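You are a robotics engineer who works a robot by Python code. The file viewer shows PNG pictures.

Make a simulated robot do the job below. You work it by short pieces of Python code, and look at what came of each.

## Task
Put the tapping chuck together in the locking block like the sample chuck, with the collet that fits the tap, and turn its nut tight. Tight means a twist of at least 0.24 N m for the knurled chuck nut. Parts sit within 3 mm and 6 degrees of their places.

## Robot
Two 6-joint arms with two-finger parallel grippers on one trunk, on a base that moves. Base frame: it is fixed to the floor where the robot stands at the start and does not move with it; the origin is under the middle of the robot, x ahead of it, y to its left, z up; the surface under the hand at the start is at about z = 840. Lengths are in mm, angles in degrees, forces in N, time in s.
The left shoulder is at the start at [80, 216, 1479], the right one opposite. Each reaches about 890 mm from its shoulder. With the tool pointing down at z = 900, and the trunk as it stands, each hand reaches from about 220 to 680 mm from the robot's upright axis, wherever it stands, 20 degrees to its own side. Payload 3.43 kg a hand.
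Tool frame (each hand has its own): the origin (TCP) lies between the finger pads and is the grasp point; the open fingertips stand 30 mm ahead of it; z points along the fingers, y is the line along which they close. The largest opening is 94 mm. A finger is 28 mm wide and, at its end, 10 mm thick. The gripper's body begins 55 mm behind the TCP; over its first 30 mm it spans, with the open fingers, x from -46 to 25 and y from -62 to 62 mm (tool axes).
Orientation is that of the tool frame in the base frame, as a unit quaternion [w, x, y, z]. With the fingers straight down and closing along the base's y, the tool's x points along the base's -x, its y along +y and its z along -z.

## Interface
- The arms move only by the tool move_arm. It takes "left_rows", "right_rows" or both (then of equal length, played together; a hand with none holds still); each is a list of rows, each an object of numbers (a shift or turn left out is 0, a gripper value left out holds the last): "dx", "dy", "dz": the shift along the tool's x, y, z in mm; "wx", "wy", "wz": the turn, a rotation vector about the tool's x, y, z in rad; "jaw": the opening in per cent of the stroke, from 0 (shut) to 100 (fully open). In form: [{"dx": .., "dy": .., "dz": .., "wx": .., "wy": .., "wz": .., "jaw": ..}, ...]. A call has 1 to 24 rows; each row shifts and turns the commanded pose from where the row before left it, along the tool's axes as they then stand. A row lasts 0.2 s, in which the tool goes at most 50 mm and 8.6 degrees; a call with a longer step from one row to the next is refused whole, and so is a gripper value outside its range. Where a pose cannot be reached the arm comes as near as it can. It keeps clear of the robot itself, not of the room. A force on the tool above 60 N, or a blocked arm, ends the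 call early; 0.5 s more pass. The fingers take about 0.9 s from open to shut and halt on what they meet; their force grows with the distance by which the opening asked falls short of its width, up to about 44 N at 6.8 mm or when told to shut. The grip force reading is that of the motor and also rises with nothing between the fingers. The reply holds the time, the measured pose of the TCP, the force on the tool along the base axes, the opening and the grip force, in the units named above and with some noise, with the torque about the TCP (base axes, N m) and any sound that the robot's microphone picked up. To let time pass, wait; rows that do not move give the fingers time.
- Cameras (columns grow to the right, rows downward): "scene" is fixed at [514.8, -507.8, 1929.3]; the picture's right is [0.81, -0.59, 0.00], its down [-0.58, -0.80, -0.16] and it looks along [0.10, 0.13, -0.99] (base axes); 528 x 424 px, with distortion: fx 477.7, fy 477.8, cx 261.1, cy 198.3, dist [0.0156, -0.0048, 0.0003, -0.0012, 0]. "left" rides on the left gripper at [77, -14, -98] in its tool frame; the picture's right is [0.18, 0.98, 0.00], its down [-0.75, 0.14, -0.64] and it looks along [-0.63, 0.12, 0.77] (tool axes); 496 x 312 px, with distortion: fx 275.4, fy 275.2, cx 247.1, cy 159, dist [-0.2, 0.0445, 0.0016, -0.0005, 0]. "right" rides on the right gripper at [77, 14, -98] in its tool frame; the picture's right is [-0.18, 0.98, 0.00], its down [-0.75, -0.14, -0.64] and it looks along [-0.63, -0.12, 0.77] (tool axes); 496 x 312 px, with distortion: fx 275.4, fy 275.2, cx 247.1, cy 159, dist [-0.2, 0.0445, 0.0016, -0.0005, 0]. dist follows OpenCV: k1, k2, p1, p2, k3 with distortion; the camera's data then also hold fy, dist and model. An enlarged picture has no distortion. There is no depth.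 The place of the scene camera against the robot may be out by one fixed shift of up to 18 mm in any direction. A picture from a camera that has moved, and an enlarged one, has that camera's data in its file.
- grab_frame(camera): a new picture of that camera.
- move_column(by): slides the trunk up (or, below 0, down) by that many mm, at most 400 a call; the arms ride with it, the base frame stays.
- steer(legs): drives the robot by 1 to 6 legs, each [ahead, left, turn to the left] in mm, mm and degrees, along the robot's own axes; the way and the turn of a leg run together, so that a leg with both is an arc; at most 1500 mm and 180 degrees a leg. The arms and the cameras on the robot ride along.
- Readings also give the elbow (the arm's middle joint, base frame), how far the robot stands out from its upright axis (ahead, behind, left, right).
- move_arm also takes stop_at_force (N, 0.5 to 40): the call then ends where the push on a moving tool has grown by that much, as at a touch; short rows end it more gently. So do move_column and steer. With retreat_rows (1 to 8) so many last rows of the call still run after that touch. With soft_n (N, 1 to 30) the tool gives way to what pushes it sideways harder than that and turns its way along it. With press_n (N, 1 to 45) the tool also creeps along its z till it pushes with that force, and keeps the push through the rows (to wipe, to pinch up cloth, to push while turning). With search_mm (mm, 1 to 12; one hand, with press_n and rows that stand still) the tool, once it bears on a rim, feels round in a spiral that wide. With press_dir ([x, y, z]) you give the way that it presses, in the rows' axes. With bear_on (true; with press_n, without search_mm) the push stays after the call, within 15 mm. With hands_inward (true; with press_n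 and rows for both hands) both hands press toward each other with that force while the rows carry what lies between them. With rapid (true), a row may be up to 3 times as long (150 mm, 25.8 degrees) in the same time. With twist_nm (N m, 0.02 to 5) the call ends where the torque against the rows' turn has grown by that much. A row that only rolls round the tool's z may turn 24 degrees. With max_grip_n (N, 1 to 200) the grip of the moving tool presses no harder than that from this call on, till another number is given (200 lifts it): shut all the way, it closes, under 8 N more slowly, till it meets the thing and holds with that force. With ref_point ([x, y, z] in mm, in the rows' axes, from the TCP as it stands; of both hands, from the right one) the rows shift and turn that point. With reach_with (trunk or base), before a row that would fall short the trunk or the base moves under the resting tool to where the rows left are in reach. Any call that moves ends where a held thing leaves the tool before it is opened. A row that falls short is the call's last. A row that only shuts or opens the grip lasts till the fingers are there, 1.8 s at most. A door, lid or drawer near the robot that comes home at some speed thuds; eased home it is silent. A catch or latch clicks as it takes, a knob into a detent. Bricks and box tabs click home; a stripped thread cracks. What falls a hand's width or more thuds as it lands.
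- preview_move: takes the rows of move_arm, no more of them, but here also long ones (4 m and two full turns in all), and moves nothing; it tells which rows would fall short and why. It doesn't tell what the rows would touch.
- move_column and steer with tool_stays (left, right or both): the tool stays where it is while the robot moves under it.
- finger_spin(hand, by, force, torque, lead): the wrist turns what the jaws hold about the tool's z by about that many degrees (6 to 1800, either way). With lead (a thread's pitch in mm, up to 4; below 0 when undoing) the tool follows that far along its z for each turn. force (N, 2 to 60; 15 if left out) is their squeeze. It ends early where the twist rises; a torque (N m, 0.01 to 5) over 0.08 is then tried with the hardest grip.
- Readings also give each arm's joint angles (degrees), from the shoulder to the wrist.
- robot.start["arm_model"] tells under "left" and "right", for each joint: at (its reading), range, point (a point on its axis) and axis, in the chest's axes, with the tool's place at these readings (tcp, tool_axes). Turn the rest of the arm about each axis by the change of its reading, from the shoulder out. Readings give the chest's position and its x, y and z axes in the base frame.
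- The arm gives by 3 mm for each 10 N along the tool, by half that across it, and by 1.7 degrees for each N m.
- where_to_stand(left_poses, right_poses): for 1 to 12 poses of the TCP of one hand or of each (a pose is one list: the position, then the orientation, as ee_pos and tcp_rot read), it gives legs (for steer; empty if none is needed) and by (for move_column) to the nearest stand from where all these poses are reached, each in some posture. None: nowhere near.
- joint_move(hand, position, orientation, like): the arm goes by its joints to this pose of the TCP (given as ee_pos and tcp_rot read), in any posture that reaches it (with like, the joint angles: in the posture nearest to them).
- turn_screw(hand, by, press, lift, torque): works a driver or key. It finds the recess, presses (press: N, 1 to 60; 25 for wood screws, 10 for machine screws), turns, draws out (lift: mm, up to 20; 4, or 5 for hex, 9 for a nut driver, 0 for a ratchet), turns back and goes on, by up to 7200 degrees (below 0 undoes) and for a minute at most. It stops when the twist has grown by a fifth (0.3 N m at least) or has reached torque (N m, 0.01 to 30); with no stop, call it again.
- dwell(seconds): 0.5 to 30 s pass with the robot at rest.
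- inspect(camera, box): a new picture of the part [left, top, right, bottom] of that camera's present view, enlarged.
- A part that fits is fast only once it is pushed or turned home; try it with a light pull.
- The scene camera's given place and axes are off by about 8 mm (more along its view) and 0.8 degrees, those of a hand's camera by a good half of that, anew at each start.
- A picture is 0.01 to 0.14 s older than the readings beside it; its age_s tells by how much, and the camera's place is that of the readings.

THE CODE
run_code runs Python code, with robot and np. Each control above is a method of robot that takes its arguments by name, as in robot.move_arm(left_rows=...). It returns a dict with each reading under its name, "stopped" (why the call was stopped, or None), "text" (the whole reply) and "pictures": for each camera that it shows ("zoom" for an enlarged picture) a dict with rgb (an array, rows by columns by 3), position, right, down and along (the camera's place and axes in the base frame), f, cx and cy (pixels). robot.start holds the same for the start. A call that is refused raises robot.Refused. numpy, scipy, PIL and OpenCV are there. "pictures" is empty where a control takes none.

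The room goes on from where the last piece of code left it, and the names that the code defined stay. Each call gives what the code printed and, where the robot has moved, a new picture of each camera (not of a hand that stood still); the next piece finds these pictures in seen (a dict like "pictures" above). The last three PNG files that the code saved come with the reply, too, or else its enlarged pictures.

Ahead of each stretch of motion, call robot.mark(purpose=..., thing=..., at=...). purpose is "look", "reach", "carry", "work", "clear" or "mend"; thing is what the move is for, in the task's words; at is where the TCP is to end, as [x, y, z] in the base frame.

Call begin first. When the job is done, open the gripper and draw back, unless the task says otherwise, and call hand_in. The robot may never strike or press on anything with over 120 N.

Request:
begin()

```text
The code runs in /workdir/runs/start0.
time_s: 0.0
left_ee_pos: [529.4, -38.8, 1079.8]
left_tcp_rot: [0.001, 0.0, 1.0, 0.001]
left_ft_force: [0.7, 0.8, -0.2]
left_wrist_torque: [0.02, 0.01, -0.02]
left_opening: 93.8
left_gripper_force: 0.1
left_joint angles: [-29.5, 30.2, 0.0, 85.0, 0.0, -115.1, 29.5]
left_elbow: [263.3, 106.1, 1184.3]
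right_ee_pos: [338.0, -466.7, 998.8]
right_tcp_rot: [-0.001, 0.001, 1.0, 0.0]
right_ft_force: [0.1, -0.3, -0.1]
right_wrist_torque: [-0.02, 0.01, 0.02]
right_opening: 94.0
right_gripper_force: 0.1
right_joint angles: [44.1, 2.5, 0.0, 109.9, 0.0, -112.4, -44.1]
right_elbow: [117.7, -251.5, 1119.4]
trunk travel left (down, up): [-810.0, 30.0]
robot x, y, heading: [2.5, 0.2, -0.2]
stands out: [584.0, 332.0, 311.0, 528.0]
chest position: [0.5, 0.7, 1478.6]
chest axes: [[1.0, 0.0, -0.0002], [0.0, 1.0, 0.0001], [0.0002, -0.0001, 1.0]]
at 0 s; pictures: scene, right, left
```

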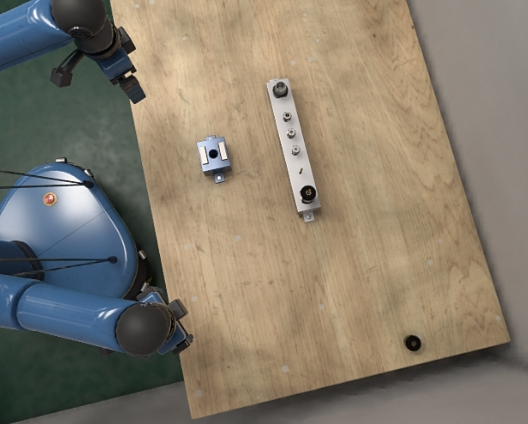

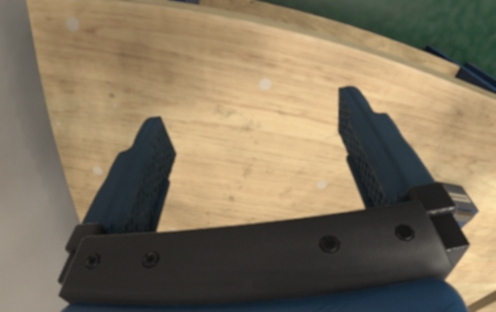

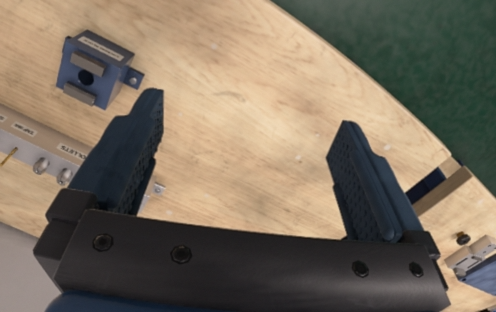

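```python
from PIL import Image
import cv2
print(robot.start.keys())
for k,v in robot.start['pictures'].items():
    print(k,{a:b for a,b in v.items() if a!='rgb'})
def save(rgb,name,s=1):
    im=Image.fromarray(np.asarray(rgb).astype(np.uint8))
    if s!=1: im=im.resize((int(im.width*s),int(im.height*s)),Image.LANCZOS)
    im.save(name)
Z={}
for n,b in [('a',[245,70,333,141]),('b',[255,140,355,225]),('c',[175,125,255,190])]:
    r=robot.inspect(camera='scene',box=b)
    Z[n]=r['pictures']['zoom']
    print({a:b for a,b in Z[n].items() if a!='rgb'},Z[n]['rgb'].shape)
    save(Z[n]['rgb'],n+'.png',1.5)
print(robot.start['arm_model'])
```

```text
dict_keys(['stopped', 'text', 'time_s', 'left_ee_pos', 'left_tcp_rot', 'left_ft_force', 'left_wrist_torque', 'left_opening', 'left_gripper_force', 'left_joint angles', 'left_elbow', 'right_ee_pos', 'right_tcp_rot', 'right_ft_force', 'right_wrist_torque', 'right_opening', 'right_gripper_force', 'right_joint angles', 'right_elbow', 'trunk travel left (down, up)', 'robot x, y, heading', 'stands out', 'chest position', 'chest axes', 'pictures', 'arm_model'])
scene {'position': array([ 514.8, -507.8, 1929.3]), 'right': array([ 0.8063, -0.5915,  0.    ]), 'down': array([-0.5835, -0.7953, -0.1643]), 'along': array([ 0.0972,  0.1324, -0.9864]), 'f': 477.7, 'cx': 261.1, 'cy': 198.3, 'fy': 477.8, 'dist': array([ 0.0156, -0.0048,  0.0003, -0.0012,  0.    ]), 'model': 'radial', 'age_s': 0.074}
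right {'position': array([ 261.5, -452.3, 1098.2]), 'right': array([ 1.845e-01,  9.828e-01, -5.000e-04]), 'down': array([ 0.7528, -0.141 ,  0.643 ]), 'along': array([ 0.6319, -0.119 , -0.7659]), 'f': 275.4, 'cx': 247.1, 'cy': 159.0, 'fy': 275.2, 'dist': array([-0.2   ,  0.0445,  0.0016, -0.0005,  0.    ]), 'model': 'radial', 'age_s': 0.084}
left {'position': array([ 454.7,  -53.3, 1178.2]), 'right': array([-0.1843,  0.9829,  0.0017]), 'down': array([0.7545, 0.1404, 0.6411]), 'along': array([ 0.6299,  0.1195, -0.7674]), 'f': 275.4, 'cx': 247.1, 'cy': 159.0, 'fy': 275.2, 'dist': array([-0.2   ,  0.0445,  0.0016, -0.0005,  0.    ]), 'model': 'radial', 'age_s': 0.092}
{'position': array([ 514.8, -507.8, 1929.3]), 'right': array([ 0.8063, -0.5915,  0.    ]), 'down': array([-0.5835, -0.7953, -0.1643]), 'along': array([ 0.0972,  0.1324, -0.9864]), 'f': 2861.7, 'cx': 96.8, 'cy': 767.8, 'age_s': 0.074} (425, 528, 3)
{'position': array([ 514.8, -507.8, 1929.3]), 'right': array([ 0.8063, -0.5915,  0.    ]), 'down': array([-0.5835, -0.7953, -0.1643]), 'along': array([ 0.0972,  0.1324, -0.9864]), 'f': 2389.0, 'cx': 44.3, 'cy': 291.3, 'age_s': 0.074} (425, 528, 3)
{'position': array([ 514.8, -507.8, 1929.3]), 'right': array([ 0.8063, -0.5915,  0.    ]), 'down': array([-0.5835, -0.7953, -0.1643]), 'along': array([ 0.0972,  0.1324, -0.9864]), 'f': 3125.5, 'cx': 565.2, 'cy': 479.2, 'age_s': 0.074} (425, 528, 3)
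{'left': {'at': [-29.53, 30.17, 0.0, 84.98, 0.0, -115.15, 29.53], 'range': [[-107.0, 107.0], [-66.0, 124.0], [0.0, 0.0], [2.0, 147.0], [-164.0, 164.0], [-115.0, 115.0], [-172.0, 172.0]], 'point': [[79.7, 215.8, 102.1], [79.7, 215.8, 0.2], [127.3, 188.8, -93.8], [266.1, 110.2, -294.5], [359.8, 57.1, -284.8], [529.9, -39.2, -193.0], [529.9, -39.2, -263.0]], 'axis': [[-0.0002, 0.0001, 1.0], [-0.4928, -0.8701, 0.0], [0.0, 0.0, 0.0], [-0.4928, -0.8701, 0.0], [-0.7876, 0.4461, -0.4251], [-0.4928, -0.8701, -0.0001], [-0.0002, 0.0, 1.0]], 'slides': [False, False, False, False, False, False, False], 'tcp': [529.9, -39.2, -398.0], 'tool_axes': [[-1.0, 0.0, -0.0002], [0.0, 1.0, 0.0], [0.0002, 0.0, -1.0]]}, 'right': {'at': [44.1, 2.47, 0.0, 109.92, 0.03, -112.36, -44.07], 'range': [[-107.0, 107.0], [-66.0, 124.0], [0.0, 0.0], [2.0, 147.0], [-164.0, 164.0], [-115.0, 115.0], [-172.0, 172.0]], 'point': [[79.7, -215.5, 102.1], [79.7, -215.5, 0.2], [83.1, -218.7, -108.4], [117.5, -252.1, -360.2], [195.1, -327.3, -355.7], [338.5, -466.2, -273.4], [338.6, -466.2, -343.4]], 'axis': [[0.0002, -0.0001, -1.0], [-0.6959, -0.7182, -0.0001], [0.0, 0.0, 0.0], [-0.6959, -0.7182, -0.0001], [0.664, -0.6434, 0.3811], [-0.6957, -0.7183, -0.0005], [0.0008, -0.0001, -1.0]], 'slides': [False, False, False, False, False, False, False], 'tcp': [338.7, -466.3, -478.4], 'tool_axes': [[-1.0, 0.0004, -0.0008], [0.0004, 1.0, -0.0001], [0.0008, -0.0001, -1.0]]}}
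at 0 s; pictures: a.png, b.png, c.png
```

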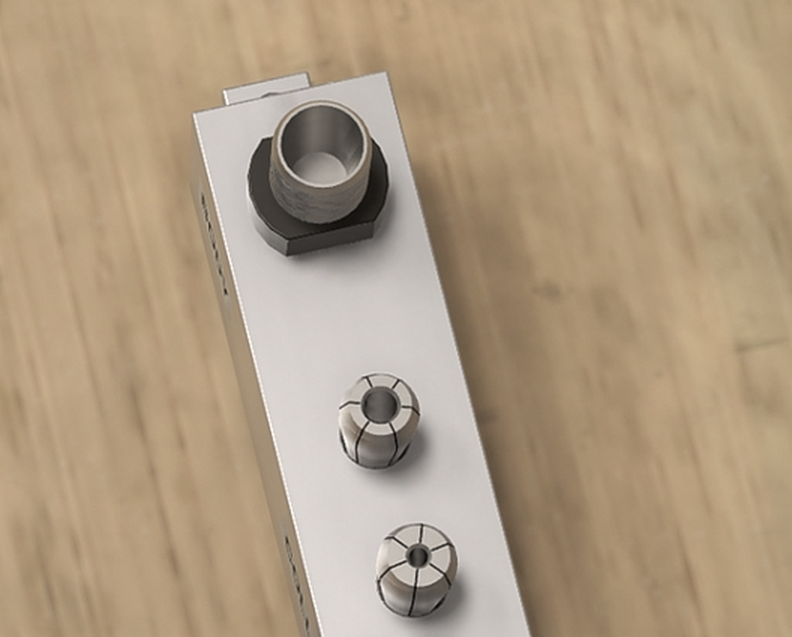

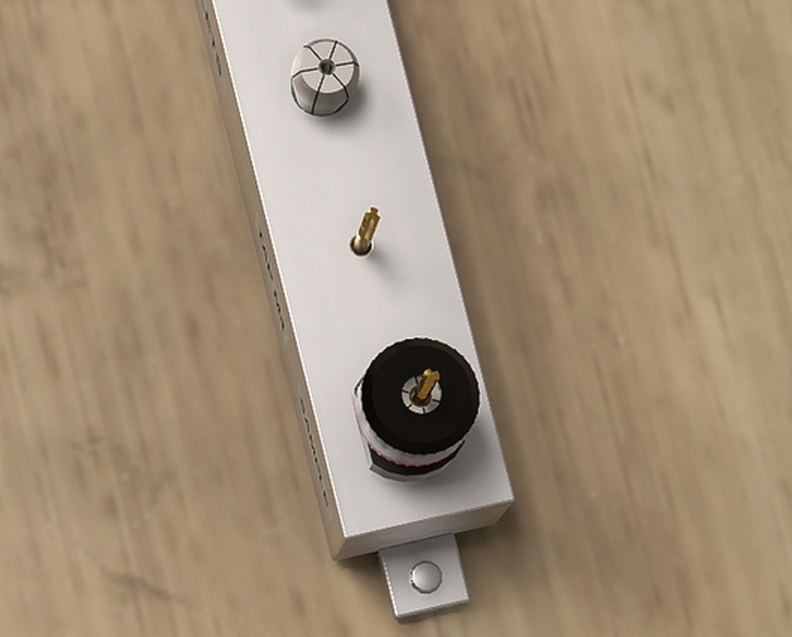

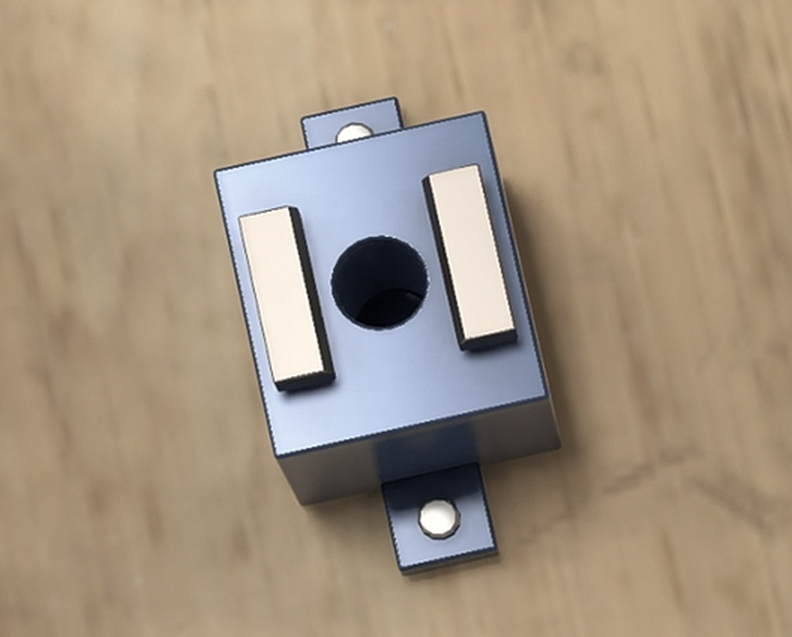

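```python
for n,c,b in [('d','scene',[385,320,445,368]),('e','left',[30,15,170,120]),('f','left',[0,95,110,200])]:
    r=robot.inspect(camera=c,box=b)
    Z[n]=r['pictures']['zoom']
    print({a:b for a,b in Z[n].items() if a!='rgb'},Z[n]['rgb'].shape)
    save(Z[n]['rgb'],n+'.png',2)
```

```text
{'position': array([ 514.8, -507.8, 1929.3]), 'right': array([ 0.8063, -0.5915,  0.    ]), 'down': array([-0.5835, -0.7953, -0.1643]), 'along': array([ 0.0972,  0.1324, -0.9864]), 'f': 4216.6, 'cx': -1092.3, 'cy': -1069.9, 'age_s': 0.074} (425, 528, 3)
{'position': array([ 454.7,  -53.3, 1178.2]), 'right': array([-0.1843,  0.9829,  0.0017]), 'down': array([0.7545, 0.1404, 0.6411]), 'along': array([ 0.6299,  0.1195, -0.7674]), 'f': 616.6, 'cx': 636.4, 'cy': 400.8, 'age_s': 0.092} (312, 496, 3)
{'position': array([ 454.7,  -53.3, 1178.2]), 'right': array([-0.1843,  0.9829,  0.0017]), 'down': array([0.7545, 0.1404, 0.6411]), 'along': array([ 0.6299,  0.1195, -0.7674]), 'f': 669.2, 'cx': 791.0, 'cy': 192.1, 'age_s': 0.092} (312, 496, 3)
at 0 s; pictures: d.png, e.png, f.png
```

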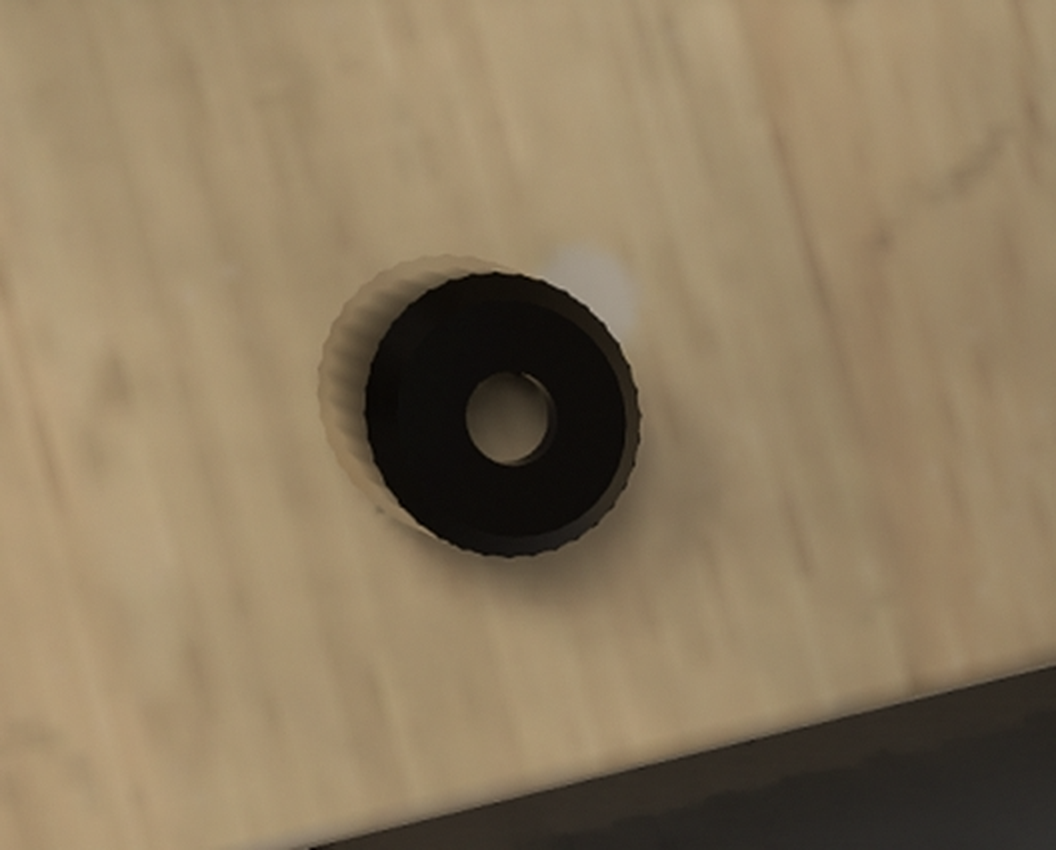

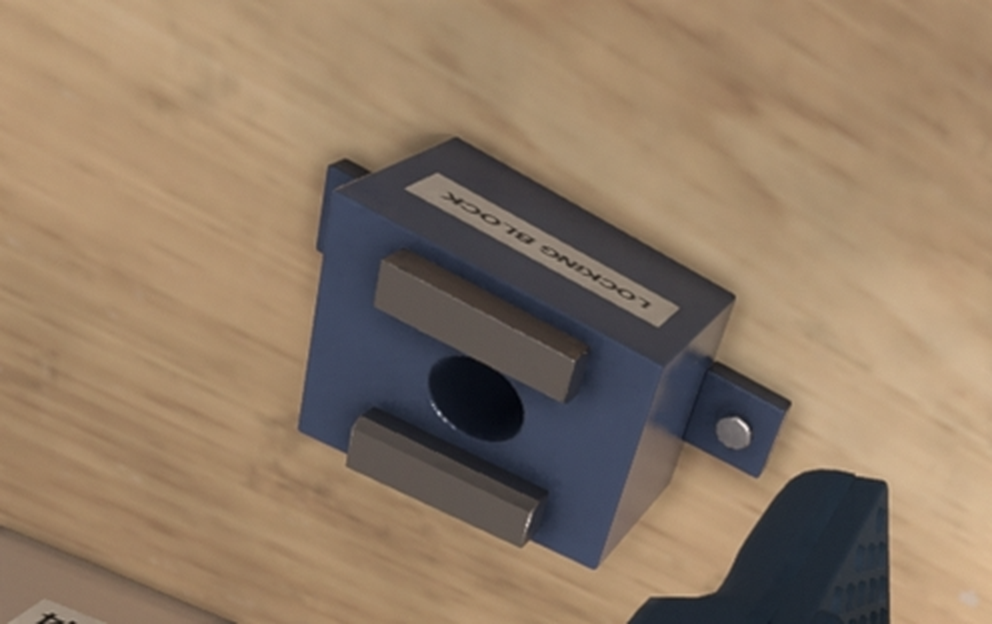

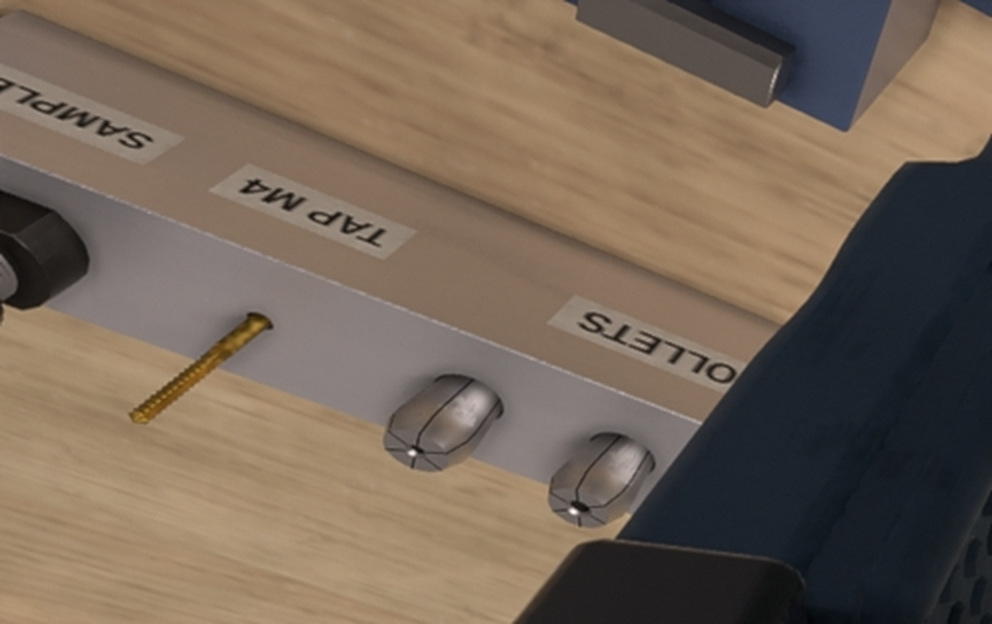

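```python
from scipy.spatial.transform import Rotation as Rot
np.set_printoptions(precision=2,suppress=True)
def ray(p,u,v,s=1):
    u=(u+0.5)/s-0.5; v=(v+0.5)/s-0.5
    if 'dist' in p:
        K=np.array([[p['f'],0,p['cx']],[0,p.get('fy',p['f']),p['cy']],[0,0,1]])
        x,y=cv2.undistortPointsIter(np.array([[[u,v]]],float),K,np.array(p['dist']),None,None,(3,100,1e-9))[0,0]
    else:
        x=(u-p['cx'])/p['f']; y=(v-p['cy'])/p['f']
    d=x*np.array(p['right'])+y*np.array(p['down'])+np.array(p['along'])
    return np.array(p['position'],float),d/np.linalg.norm(d)
def atz(p,u,v,z,s=1):
    o,d=ray(p,u,v,s); return o+d*(z-o[2])/d[2]
def tri(rays):
    A=np.zeros((3,3));b=np.zeros(3)
    for o,d in rays:
        M=np.eye(3)-np.outer(d,d);A+=M;b+=M@o
    X=np.linalg.solve(A,b)
    return X,[round(float(np.linalg.norm(np.cross(X-o,d))),2) for o,d in rays]
def proj(p,X,s=1):
    X=np.atleast_2d(X)-np.array(p['position'])
    x=X@np.array(p['right']);y=X@np.array(p['down']);z=X@np.array(p['along'])
    x=x/z;y=y/z
    if 'dist' in p:
        k1,k2,p1,p2,k3=p['dist'];r2=x*x+y*y;k=1+k1*r2+k2*r2*r2+k3*r2**3
        x,y=x*k+2*p1*x*y+p2*(r2+2*x*x),y*k+p1*(r2+2*y*y)+2*p2*x*y
    return (np.stack([p['f']*x+p['cx'],p.get('fy',p['f'])*y+p['cy']],1)+0.5)*s-0.5
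pairs={'hole':('c',(380,283),'e',(476,398)),
'blk_TL':('c',(215,171),'e',(663,367)),
'blk_TR':('c',(484,111),'e',(597,569)),
'blk_BL':('c',(276,456),'e',(336,189)),
'blk_BR':('c',(547,396),'e',(299,430)),
'bolt':('c',(354,137),'e',(733,432)),
'colS':('b',(326,67),'f',(415,452)),
'colM':('a',(417,555),'f',(578,509)),
'tapbase':('b',(361,244),'f',(259,322)),
'taptip':('b',(373,213),'f',(138,417)),
'blk_foot_BL':('c',(303,505),'e',(456,138)),
}
for k,(a,pa,b,pb) in pairs.items():
    print(k,tri([ray(Z[a],*pa,1.5),ray(Z[b],*pb,2)]))
print('nut',atz(Z['d'],512,418,860,2))
print('body',atz(Z['a'],320,143,910,1.5))
```

```text
hole (array([ 596.25, -220.72,  890.41]), [6.23, 6.23])
blk_TL (array([ 580.89, -176.47,  889.68]), [6.09, 6.09])
blk_TR (array([ 638.97, -200.59,  890.04]), [6.58, 6.58])
blk_BL (array([ 553.93, -240.31,  889.06]), [5.92, 5.92])
blk_BR (array([ 612.03, -264.63,  890.34]), [6.7, 6.7])
bolt (array([ 614.44, -176.5 ,  850.18]), [5.96, 5.96])
colS (array([ 748.27, -322.15,  909.73]), [7.88, 7.88])
colM (array([ 763.45, -284.99,  910.05]), [7.68, 7.68])
tapbase (array([ 729.38, -368.35,  887.16]), [7.89, 7.89])
taptip (array([ 729.43, -368.31,  926.48]), [7.53, 7.53])
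blk_foot_BL (array([ 554.28, -240.73,  837.73]), [6.29, 6.29])
nut [ 698.52 -815.18  860.  ]
body [ 802.09 -190.24  910.  ]
at 0 s; pictures: none, as the robot has not moved
```

```python
def insp(n,c,b,s=2,sv=True):
    r=robot.inspect(camera=c,box=[int(round(x)) for x in b])
    Z[n]=r['pictures']['zoom']
    if sv: save(Z[n]['rgb'],n+'.png',s)
    return r
r=insp('g','scene',[290,178,328,210])
print(r['text'])
insp('h','left',[380,140,496,312])
insp('i','left',[0,90,60,170])
```

```text
13.28 times; it has an f, cx and cy of its own
at 0 s; pictures: g.png, h.png, i.png
```

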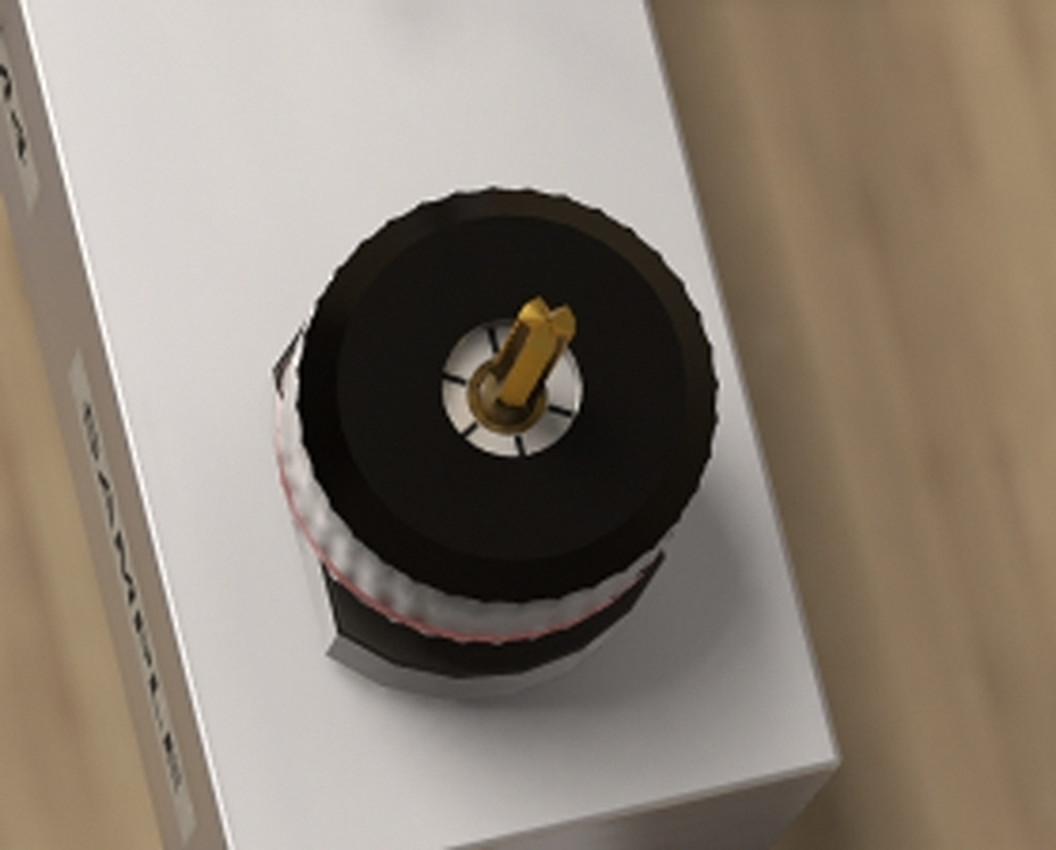

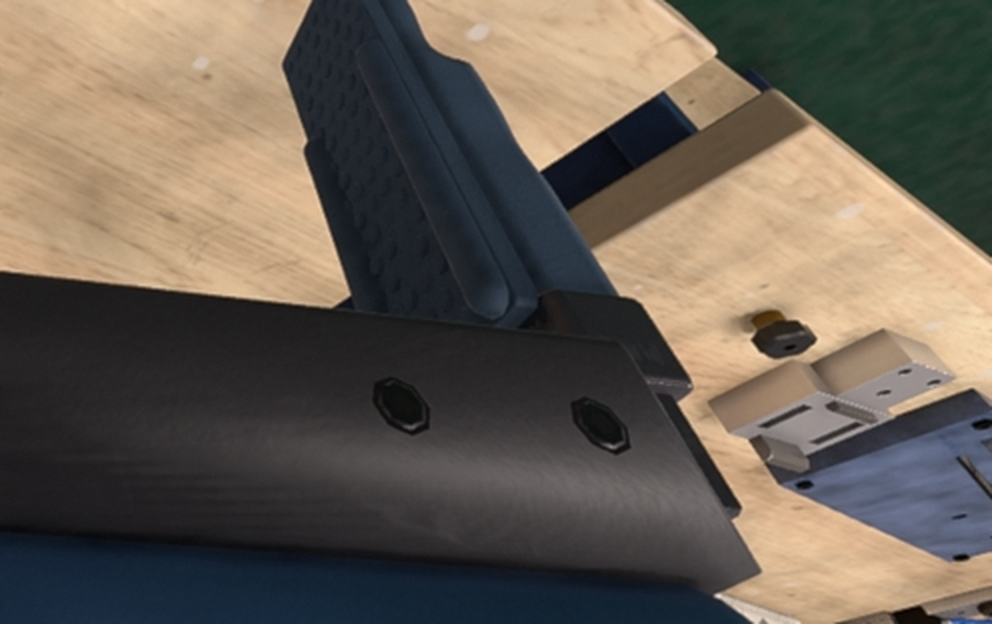

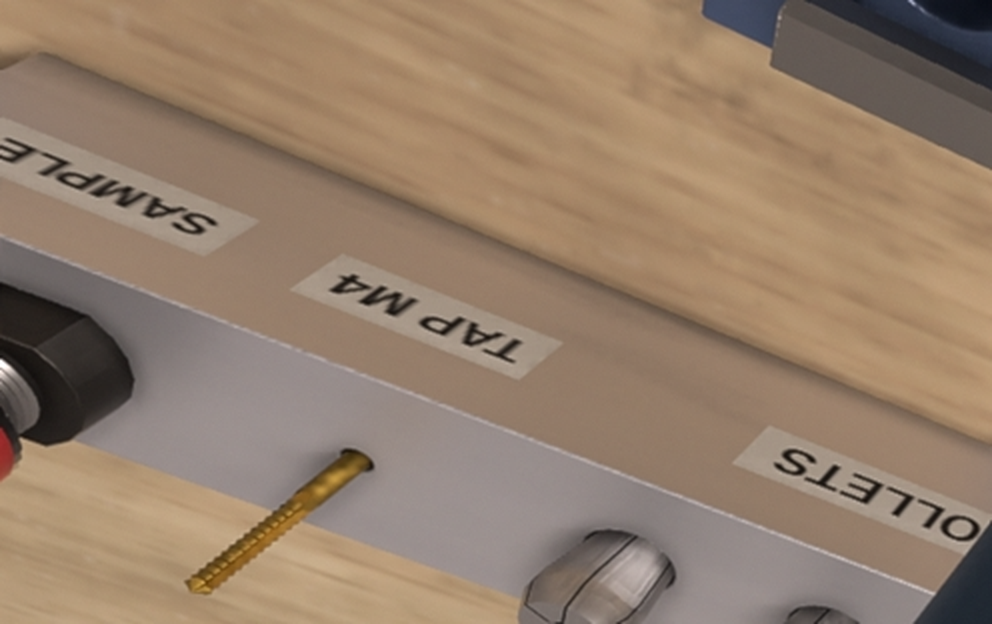

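```python
insp('j','scene',[272,108,308,141])
insp('k','scene',[280,143,318,178])
insp('l','scene',[262,76,298,104])
for n in 'jkl': print(Z[n]['f'], 1040/Z[n]['f']/2)
```

```text
6145.8 0.08461062839662858
5800.2 0.08965208096272542
7017.6 0.07409940720474235
at 0 s; pictures: j.png, k.png, l.png
```

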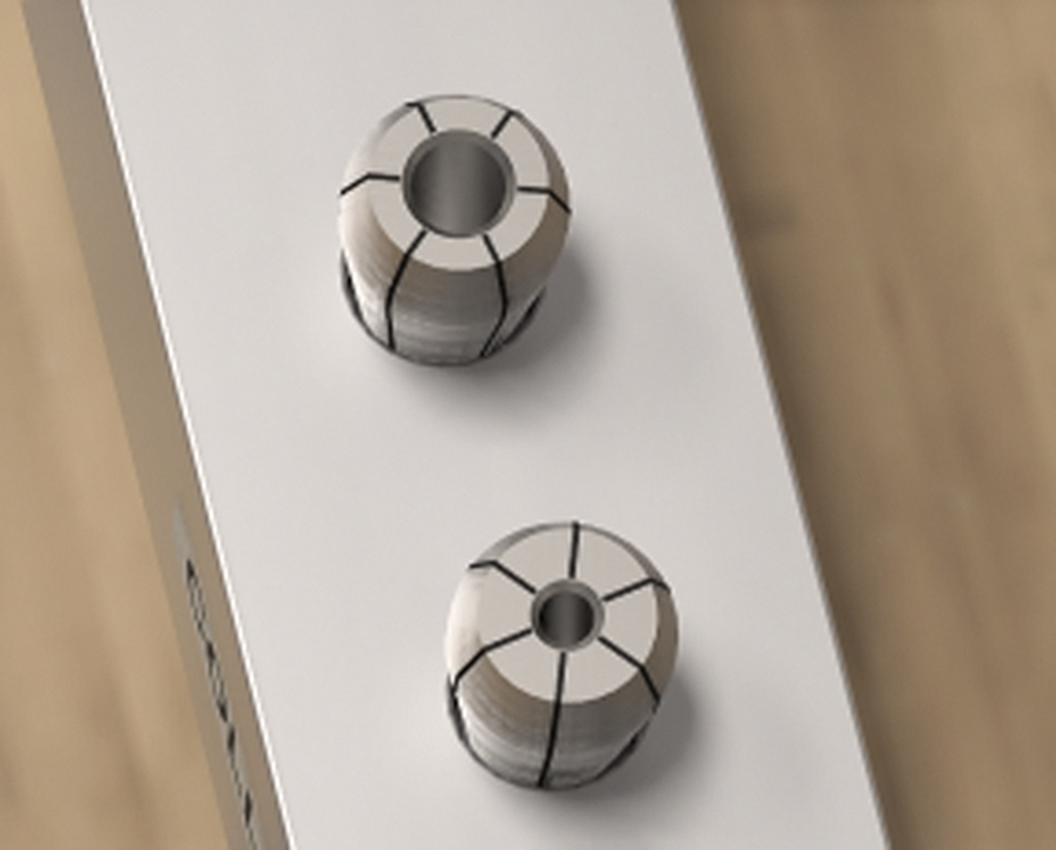

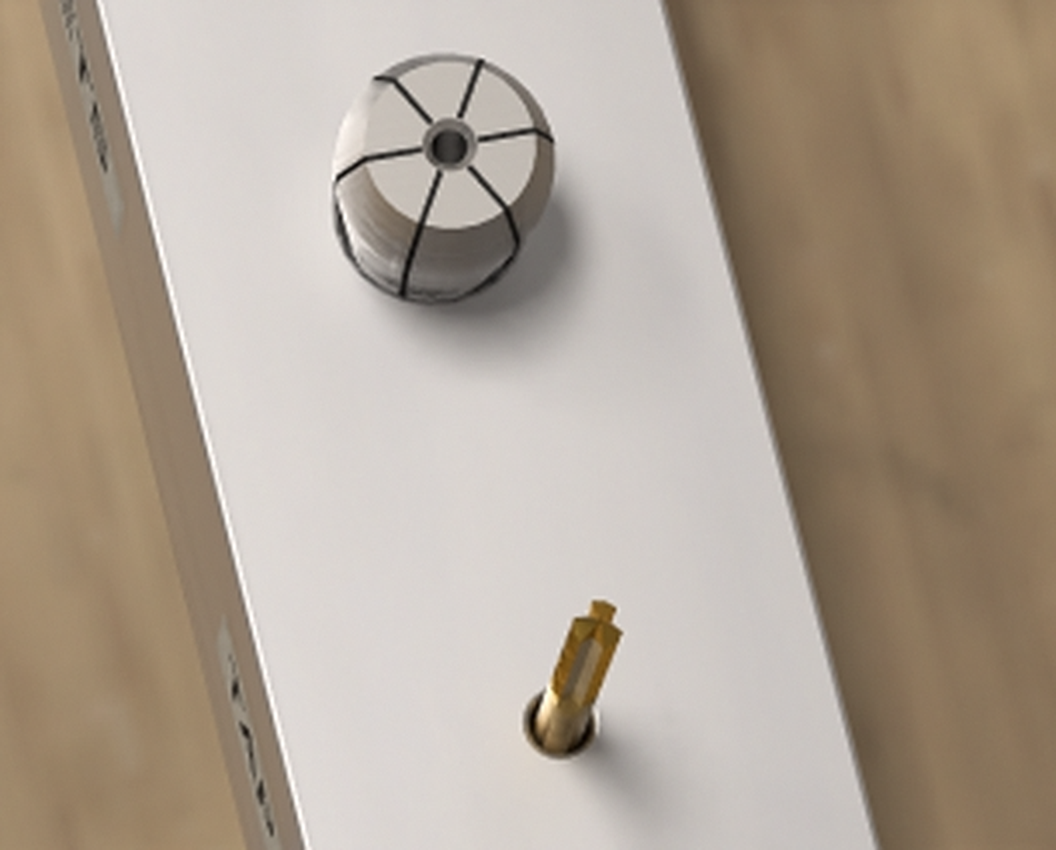

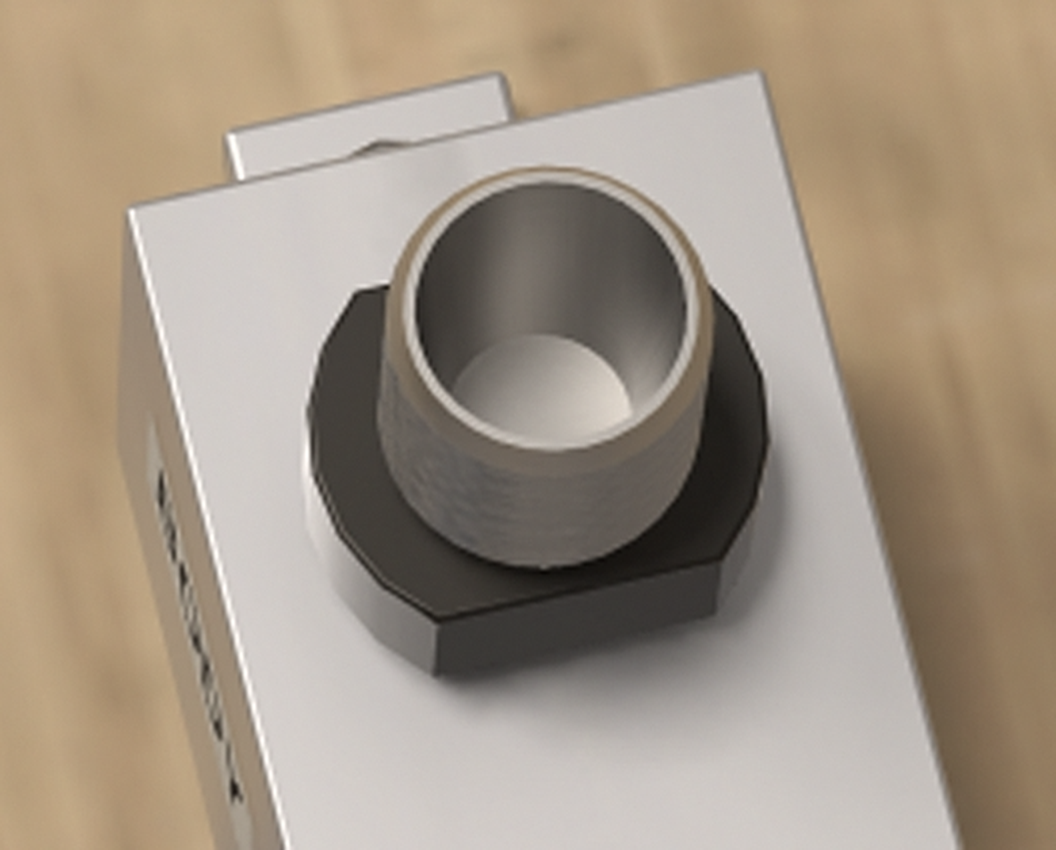

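```python
S0=robot.start['pictures']['scene']
th=np.radians(-22.7)
U=np.array([np.cos(th),np.sin(th),0]);V=np.array([-np.sin(th),np.cos(th),0])
for p in [(110,0),(192,418),(510,343),(408,0)]:
    X=atz(S0,*p,840);print(X,X@U,X@V)
for p,z in [((140,255),250),((150,270),100),((65,160),100),((42,262),300),((92,183),300),((113,259),300)]:
    X=atz(S0,*p,z);print('base',X,X@U,X@V)
def Rdown(yaw):
    return Rot.from_euler('z',yaw,degrees=True).as_matrix()@np.diag([-1.,1,-1])
def q_of(R):
    q=Rot.from_matrix(R).as_quat();return [float(q[3]),float(q[0]),float(q[1]),float(q[2])]
def R_of(q): return Rot.from_quat([q[1],q[2],q[3],q[0]]).as_matrix()
def pose(p,yaw): return [float(x) for x in p]+q_of(Rdown(yaw))
L=[pose([802,-190,935],-23),pose([802,-190,1000],-23),pose([596,-221,1020],67),pose([596,-221,935],67),pose([763,-285,920],67),pose([729,-368,935],67),pose([729,-368,1020],67)]
Rr=[pose([698,-815,872],-40),pose([596,-221,1010],0),pose([596,-221,945],0)]
print(robot.where_to_stand(left_poses=L)['text'])
print(robot.where_to_stand(left_poses=L,right_poses=Rr)['text'])
print(robot.where_to_stand(right_poses=L+Rr)['text'])
print(robot.where_to_stand(right_poses=Rr)['text'])
insp('m','scene',[0,140,220,424])
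insp('n','right',[150,0,496,200])
```

```text
[615.24 259.75 840.  ] 467.3471527962657 477.0508944855882
[ 221.39 -658.36  840.  ] 458.3087427988241 -521.9217868914246
[ 872.37 -943.82  840.  ] 1169.023153172688 -534.0567500690258
[1210.14 -175.65  840.  ] 1184.1861864000207 304.9553835376326
base [ 221.22 -194.21  250.  ] 279.0310132508912 -93.79730841215918
base [ 193.99 -235.39  100.  ] 269.8057452496147 -142.29442708642296
base [165.52 315.1  100.  ] 31.100362955096934 354.56349783093685
base [-47.85 -28.11 300.  ] -33.29845055582853 -44.39999222219435
base [234.7  100.91 300.  ] 177.5814877762326 183.66385084055196
base [ 149.27 -160.84  300.  ] 199.77366332717975 -90.77599483461042
legs: None
by: None
legs: None
by: None
legs: None
by: None
legs: None
by: None
at 0 s; pictures: scene, m.png, n.png
```

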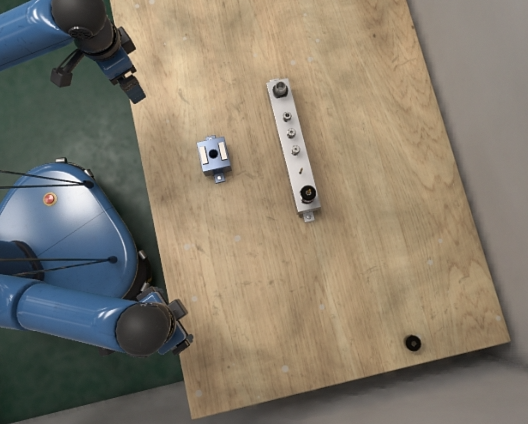

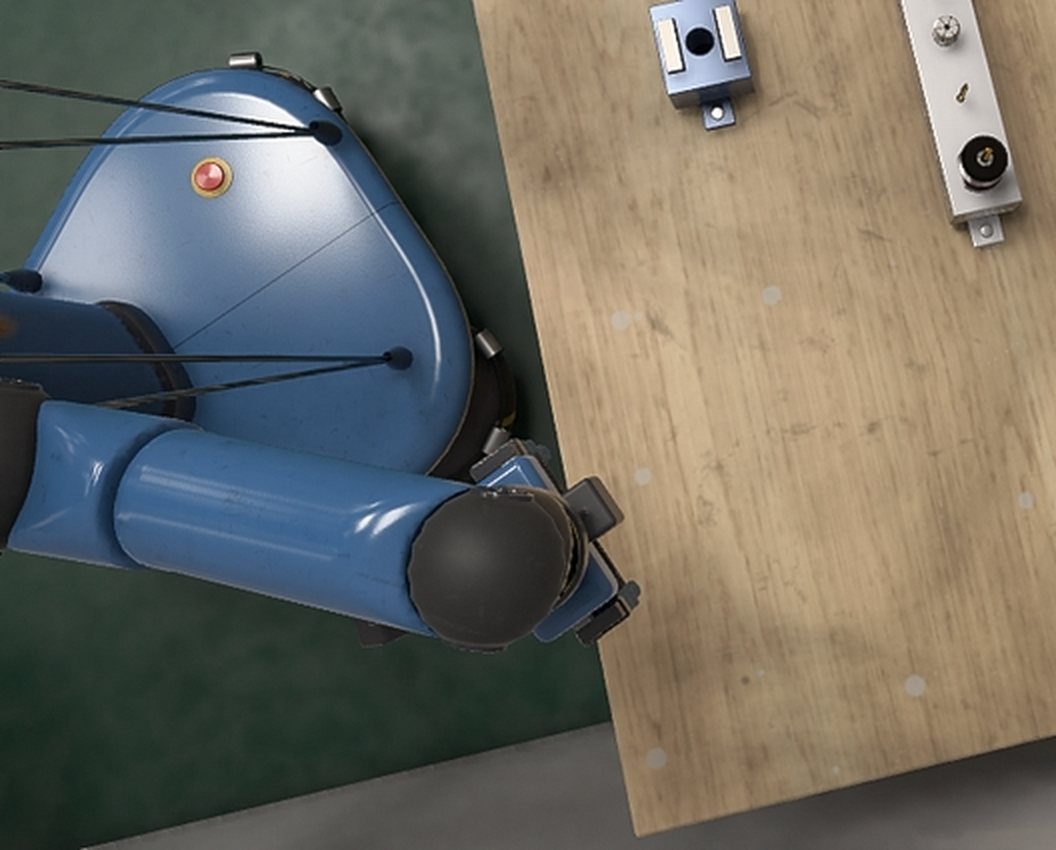

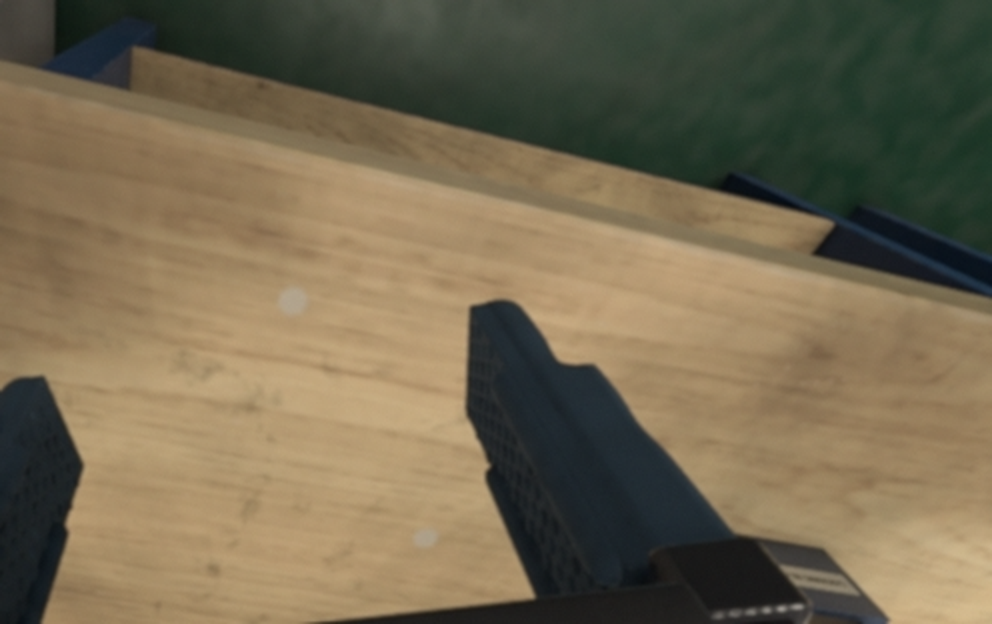

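```python
for p in [(135,18),(157,26),(735,173),(720,188),(862,207)]:
    X=atz(Z['n'],*p,0,2);print('leg',X,X@U,X@V)
for z in [100,150,200,250,300]:
    print(z,[ (round(atz(Z['n'],*p,z,2)@U),round(atz(Z['n'],*p,z,2)@V)) for p in [(133,46),(834,223)]])
for p in [(0,60),(990,297)]:
    print('top lower edge',[(z,round(atz(Z['n'],*p,z,2)@U)) for z in (790,800,810)])
for p in [(0,80),(990,316)]:
    print('top edge',atz(Z['n'],*p,840,2)@U)
for p in [(400,205),(350,125),(445,280),(473,370),(440,465),(230,70),(520,400),(488,342),(328,100),(245,60)]:
    print(p,[(z,atz(Z['m'],*p,z,2)[:2]) for z in (100,200,300)])
for i,p in enumerate(L):
    print(i,'L',robot.where_to_stand(left_poses=[p])['text'].replace('\n',' '),'| R',robot.where_to_stand(right_poses=[p])['text'].replace('\n',' '))
for i,p in enumerate(Rr):
    print(i,'L',robot.where_to_stand(left_poses=[p])['text'].replace('\n',' '),'| R',robot.where_to_stand(right_poses=[p])['text'].replace('\n',' '))
```

```text
leg [ 311.48 -626.41    0.  ] 529.0886019784481 -457.68435265222354
leg [ 326.04 -598.64    0.  ] 531.8002430568054 -426.44474128209885
leg [683.85 260.05   0.  ] 530.5251169605863 503.81005762358825
leg [703.78 242.79   0.  ] 555.5707957596672 495.5805211399222
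leg [779.07 482.57   0.  ] 532.4977572895028 745.8335372362436
100 [(549, -445), (551, 626)]
150 [(542, -438), (544, 579)]
200 [(536, -432), (537, 532)]
250 [(529, -425), (531, 485)]
300 [(522, -419), (524, 437)]
top lower edge [(790, 473), (800, 471), (810, 469)]
top lower edge [(790, 472), (800, 471), (810, 469)]
top edge 469.78849513113386
top edge 470.4004930713517
(400, 205) [(100, array([211.71,  44.22])), (200, array([228.28,  14.05])), (300, array([244.85, -16.13]))]
(350, 125) [(100, array([217.16, 170.55])), (200, array([233.43, 133.47])), (300, array([249.7 ,  96.38]))]
(445, 280) [(100, array([204.77, -70.69])), (200, array([221.72, -94.58])), (300, array([ 238.67, -118.48]))]
(473, 370) [(100, array([ 170.1 , -186.56])), (200, array([ 188.94, -204.12])), (300, array([ 207.78, -221.68]))]
(440, 465) [(100, array([  71.18, -260.05])), (200, array([  95.43, -273.6 ])), (300, array([ 119.69, -287.14]))]
(230, 70) [(100, array([130.62, 325.05])), (200, array([151.62, 279.52])), (300, array([172.62, 233.99]))]
(520, 400) [(100, array([ 196.95, -252.72])), (200, array([ 214.33, -266.67])), (300, array([ 231.7 , -280.61]))]
(488, 342) [(100, array([ 205.05, -168.55])), (200, array([ 221.98, -187.09])), (300, array([ 238.91, -205.64]))]
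(328, 100) [(100, array([212.18, 215.43])), (200, array([228.72, 175.89])), (300, array([245.26, 136.36]))]
(245, 60) [(100, array([153.66, 324.82])), (200, array([173.4 , 279.31])), (300, array([193.14, 233.79]))]
0 L legs: [[150.0, -150.0, 0.0], [0.0, 0.0, -30.0]] by: -100.0 | R legs: [[225.0, 75.0, 0.0]] by: -100.0
1 L legs: [[150.0, -75.0, 0.0], [0.0, 0.0, -60.0]] by: 0.0 | R legs: [[225.0, 75.0, 0.0], [0.0, 0.0, 15.0]] by: 0.0
2 L legs: [[150.0, -150.0, 0.0]] by: 0.0 | R legs: [[75.0, 0.0, 0.0]] by: 0.0
3 L legs: [[150.0, -150.0, 0.0]] by: -100.0 | R legs: [[75.0, 0.0, 0.0]] by: -100.0
4 L legs: [[150.0, -75.0, 0.0], [0.0, 0.0, -60.0]] by: -100.0 | R legs: [[225.0, 75.0, 0.0]] by: -100.0
5 L legs: [[150.0, -75.0, 0.0], [0.0, 0.0, -60.0]] by: -100.0 | R legs: [[225.0, 75.0, 0.0]] by: -100.0
6 L legs: [[150.0, -75.0, 0.0], [0.0, 0.0, -60.0]] by: 0.0 | R legs: [[225.0, 75.0, 0.0]] by: 0.0
0 L legs: None by: None | R legs: [[75.0, -300.0, 0.0]] by: -300.0
1 L legs: [[150.0, -150.0, 0.0]] by: 0.0 | R legs: [[75.0, 0.0, 0.0]] by: 0.0
2 L legs: [[150.0, -150.0, 0.0]] by: -100.0 | R legs: [[75.0, 0.0, 0.0]] by: 0.0
at 0 s; pictures: scene
```

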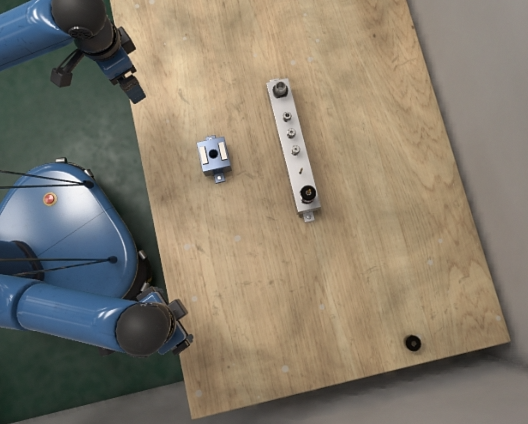

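```python
def uv(X): return np.array([X@U,X@V,X[2]])
def xyz(u,v,z): return u*U+v*V+np.array([0,0,z])
for p in [(80,848),(610,720)]:
    print('wall',uv(atz(Z['m'],*p,0,2)))
for p in [(55,0),(55,55)]:
    print('wall',uv(atz(Z['n'],*p,0,2)))
R0=robot.start['pictures']['right']
for p in [(29,0),(40,100),(72,215)]:
    print('table end',uv(atz(R0,*p,840)))
# common spots right cam/scene
for a,b in [((293,301),(621,320)),((426,538),(771,295))]:
    print(atz(Z['n'],*a,840,2),atz(Z['m'],*b,840,2))
for b in [(643,476),(915,686),(657,758)]: print(atz(Z['m'],*b,840,2))
print(atz(R0,72,24,840))
insp('o','scene',[300,230,528,424])
insp('p','right',[0,0,200,312])
```

```text
wall [-394.17 -569.41    0.  ]
wall [ 289.48 -575.6     0.  ]
wall [ 531.93 -567.71    0.  ]
wall [ 596.9  -566.66    0.  ]
table end [ 476.88 -515.73  840.  ]
table end [ 589.82 -526.64  840.  ]
table end [ 807.38 -530.6   840.  ]
[ 380.78 -456.08  840.  ] [ 420.78 -351.58  840.  ]
[ 537.93 -401.42  840.  ] [ 523.39 -403.39  840.  ]
[ 367.92 -456.26  840.  ]
[ 441.62 -695.7   840.  ]
[ 261.94 -625.49  840.  ]
[ 275.93 -626.7   840.  ]
at 0 s; pictures: o.png, p.png
```

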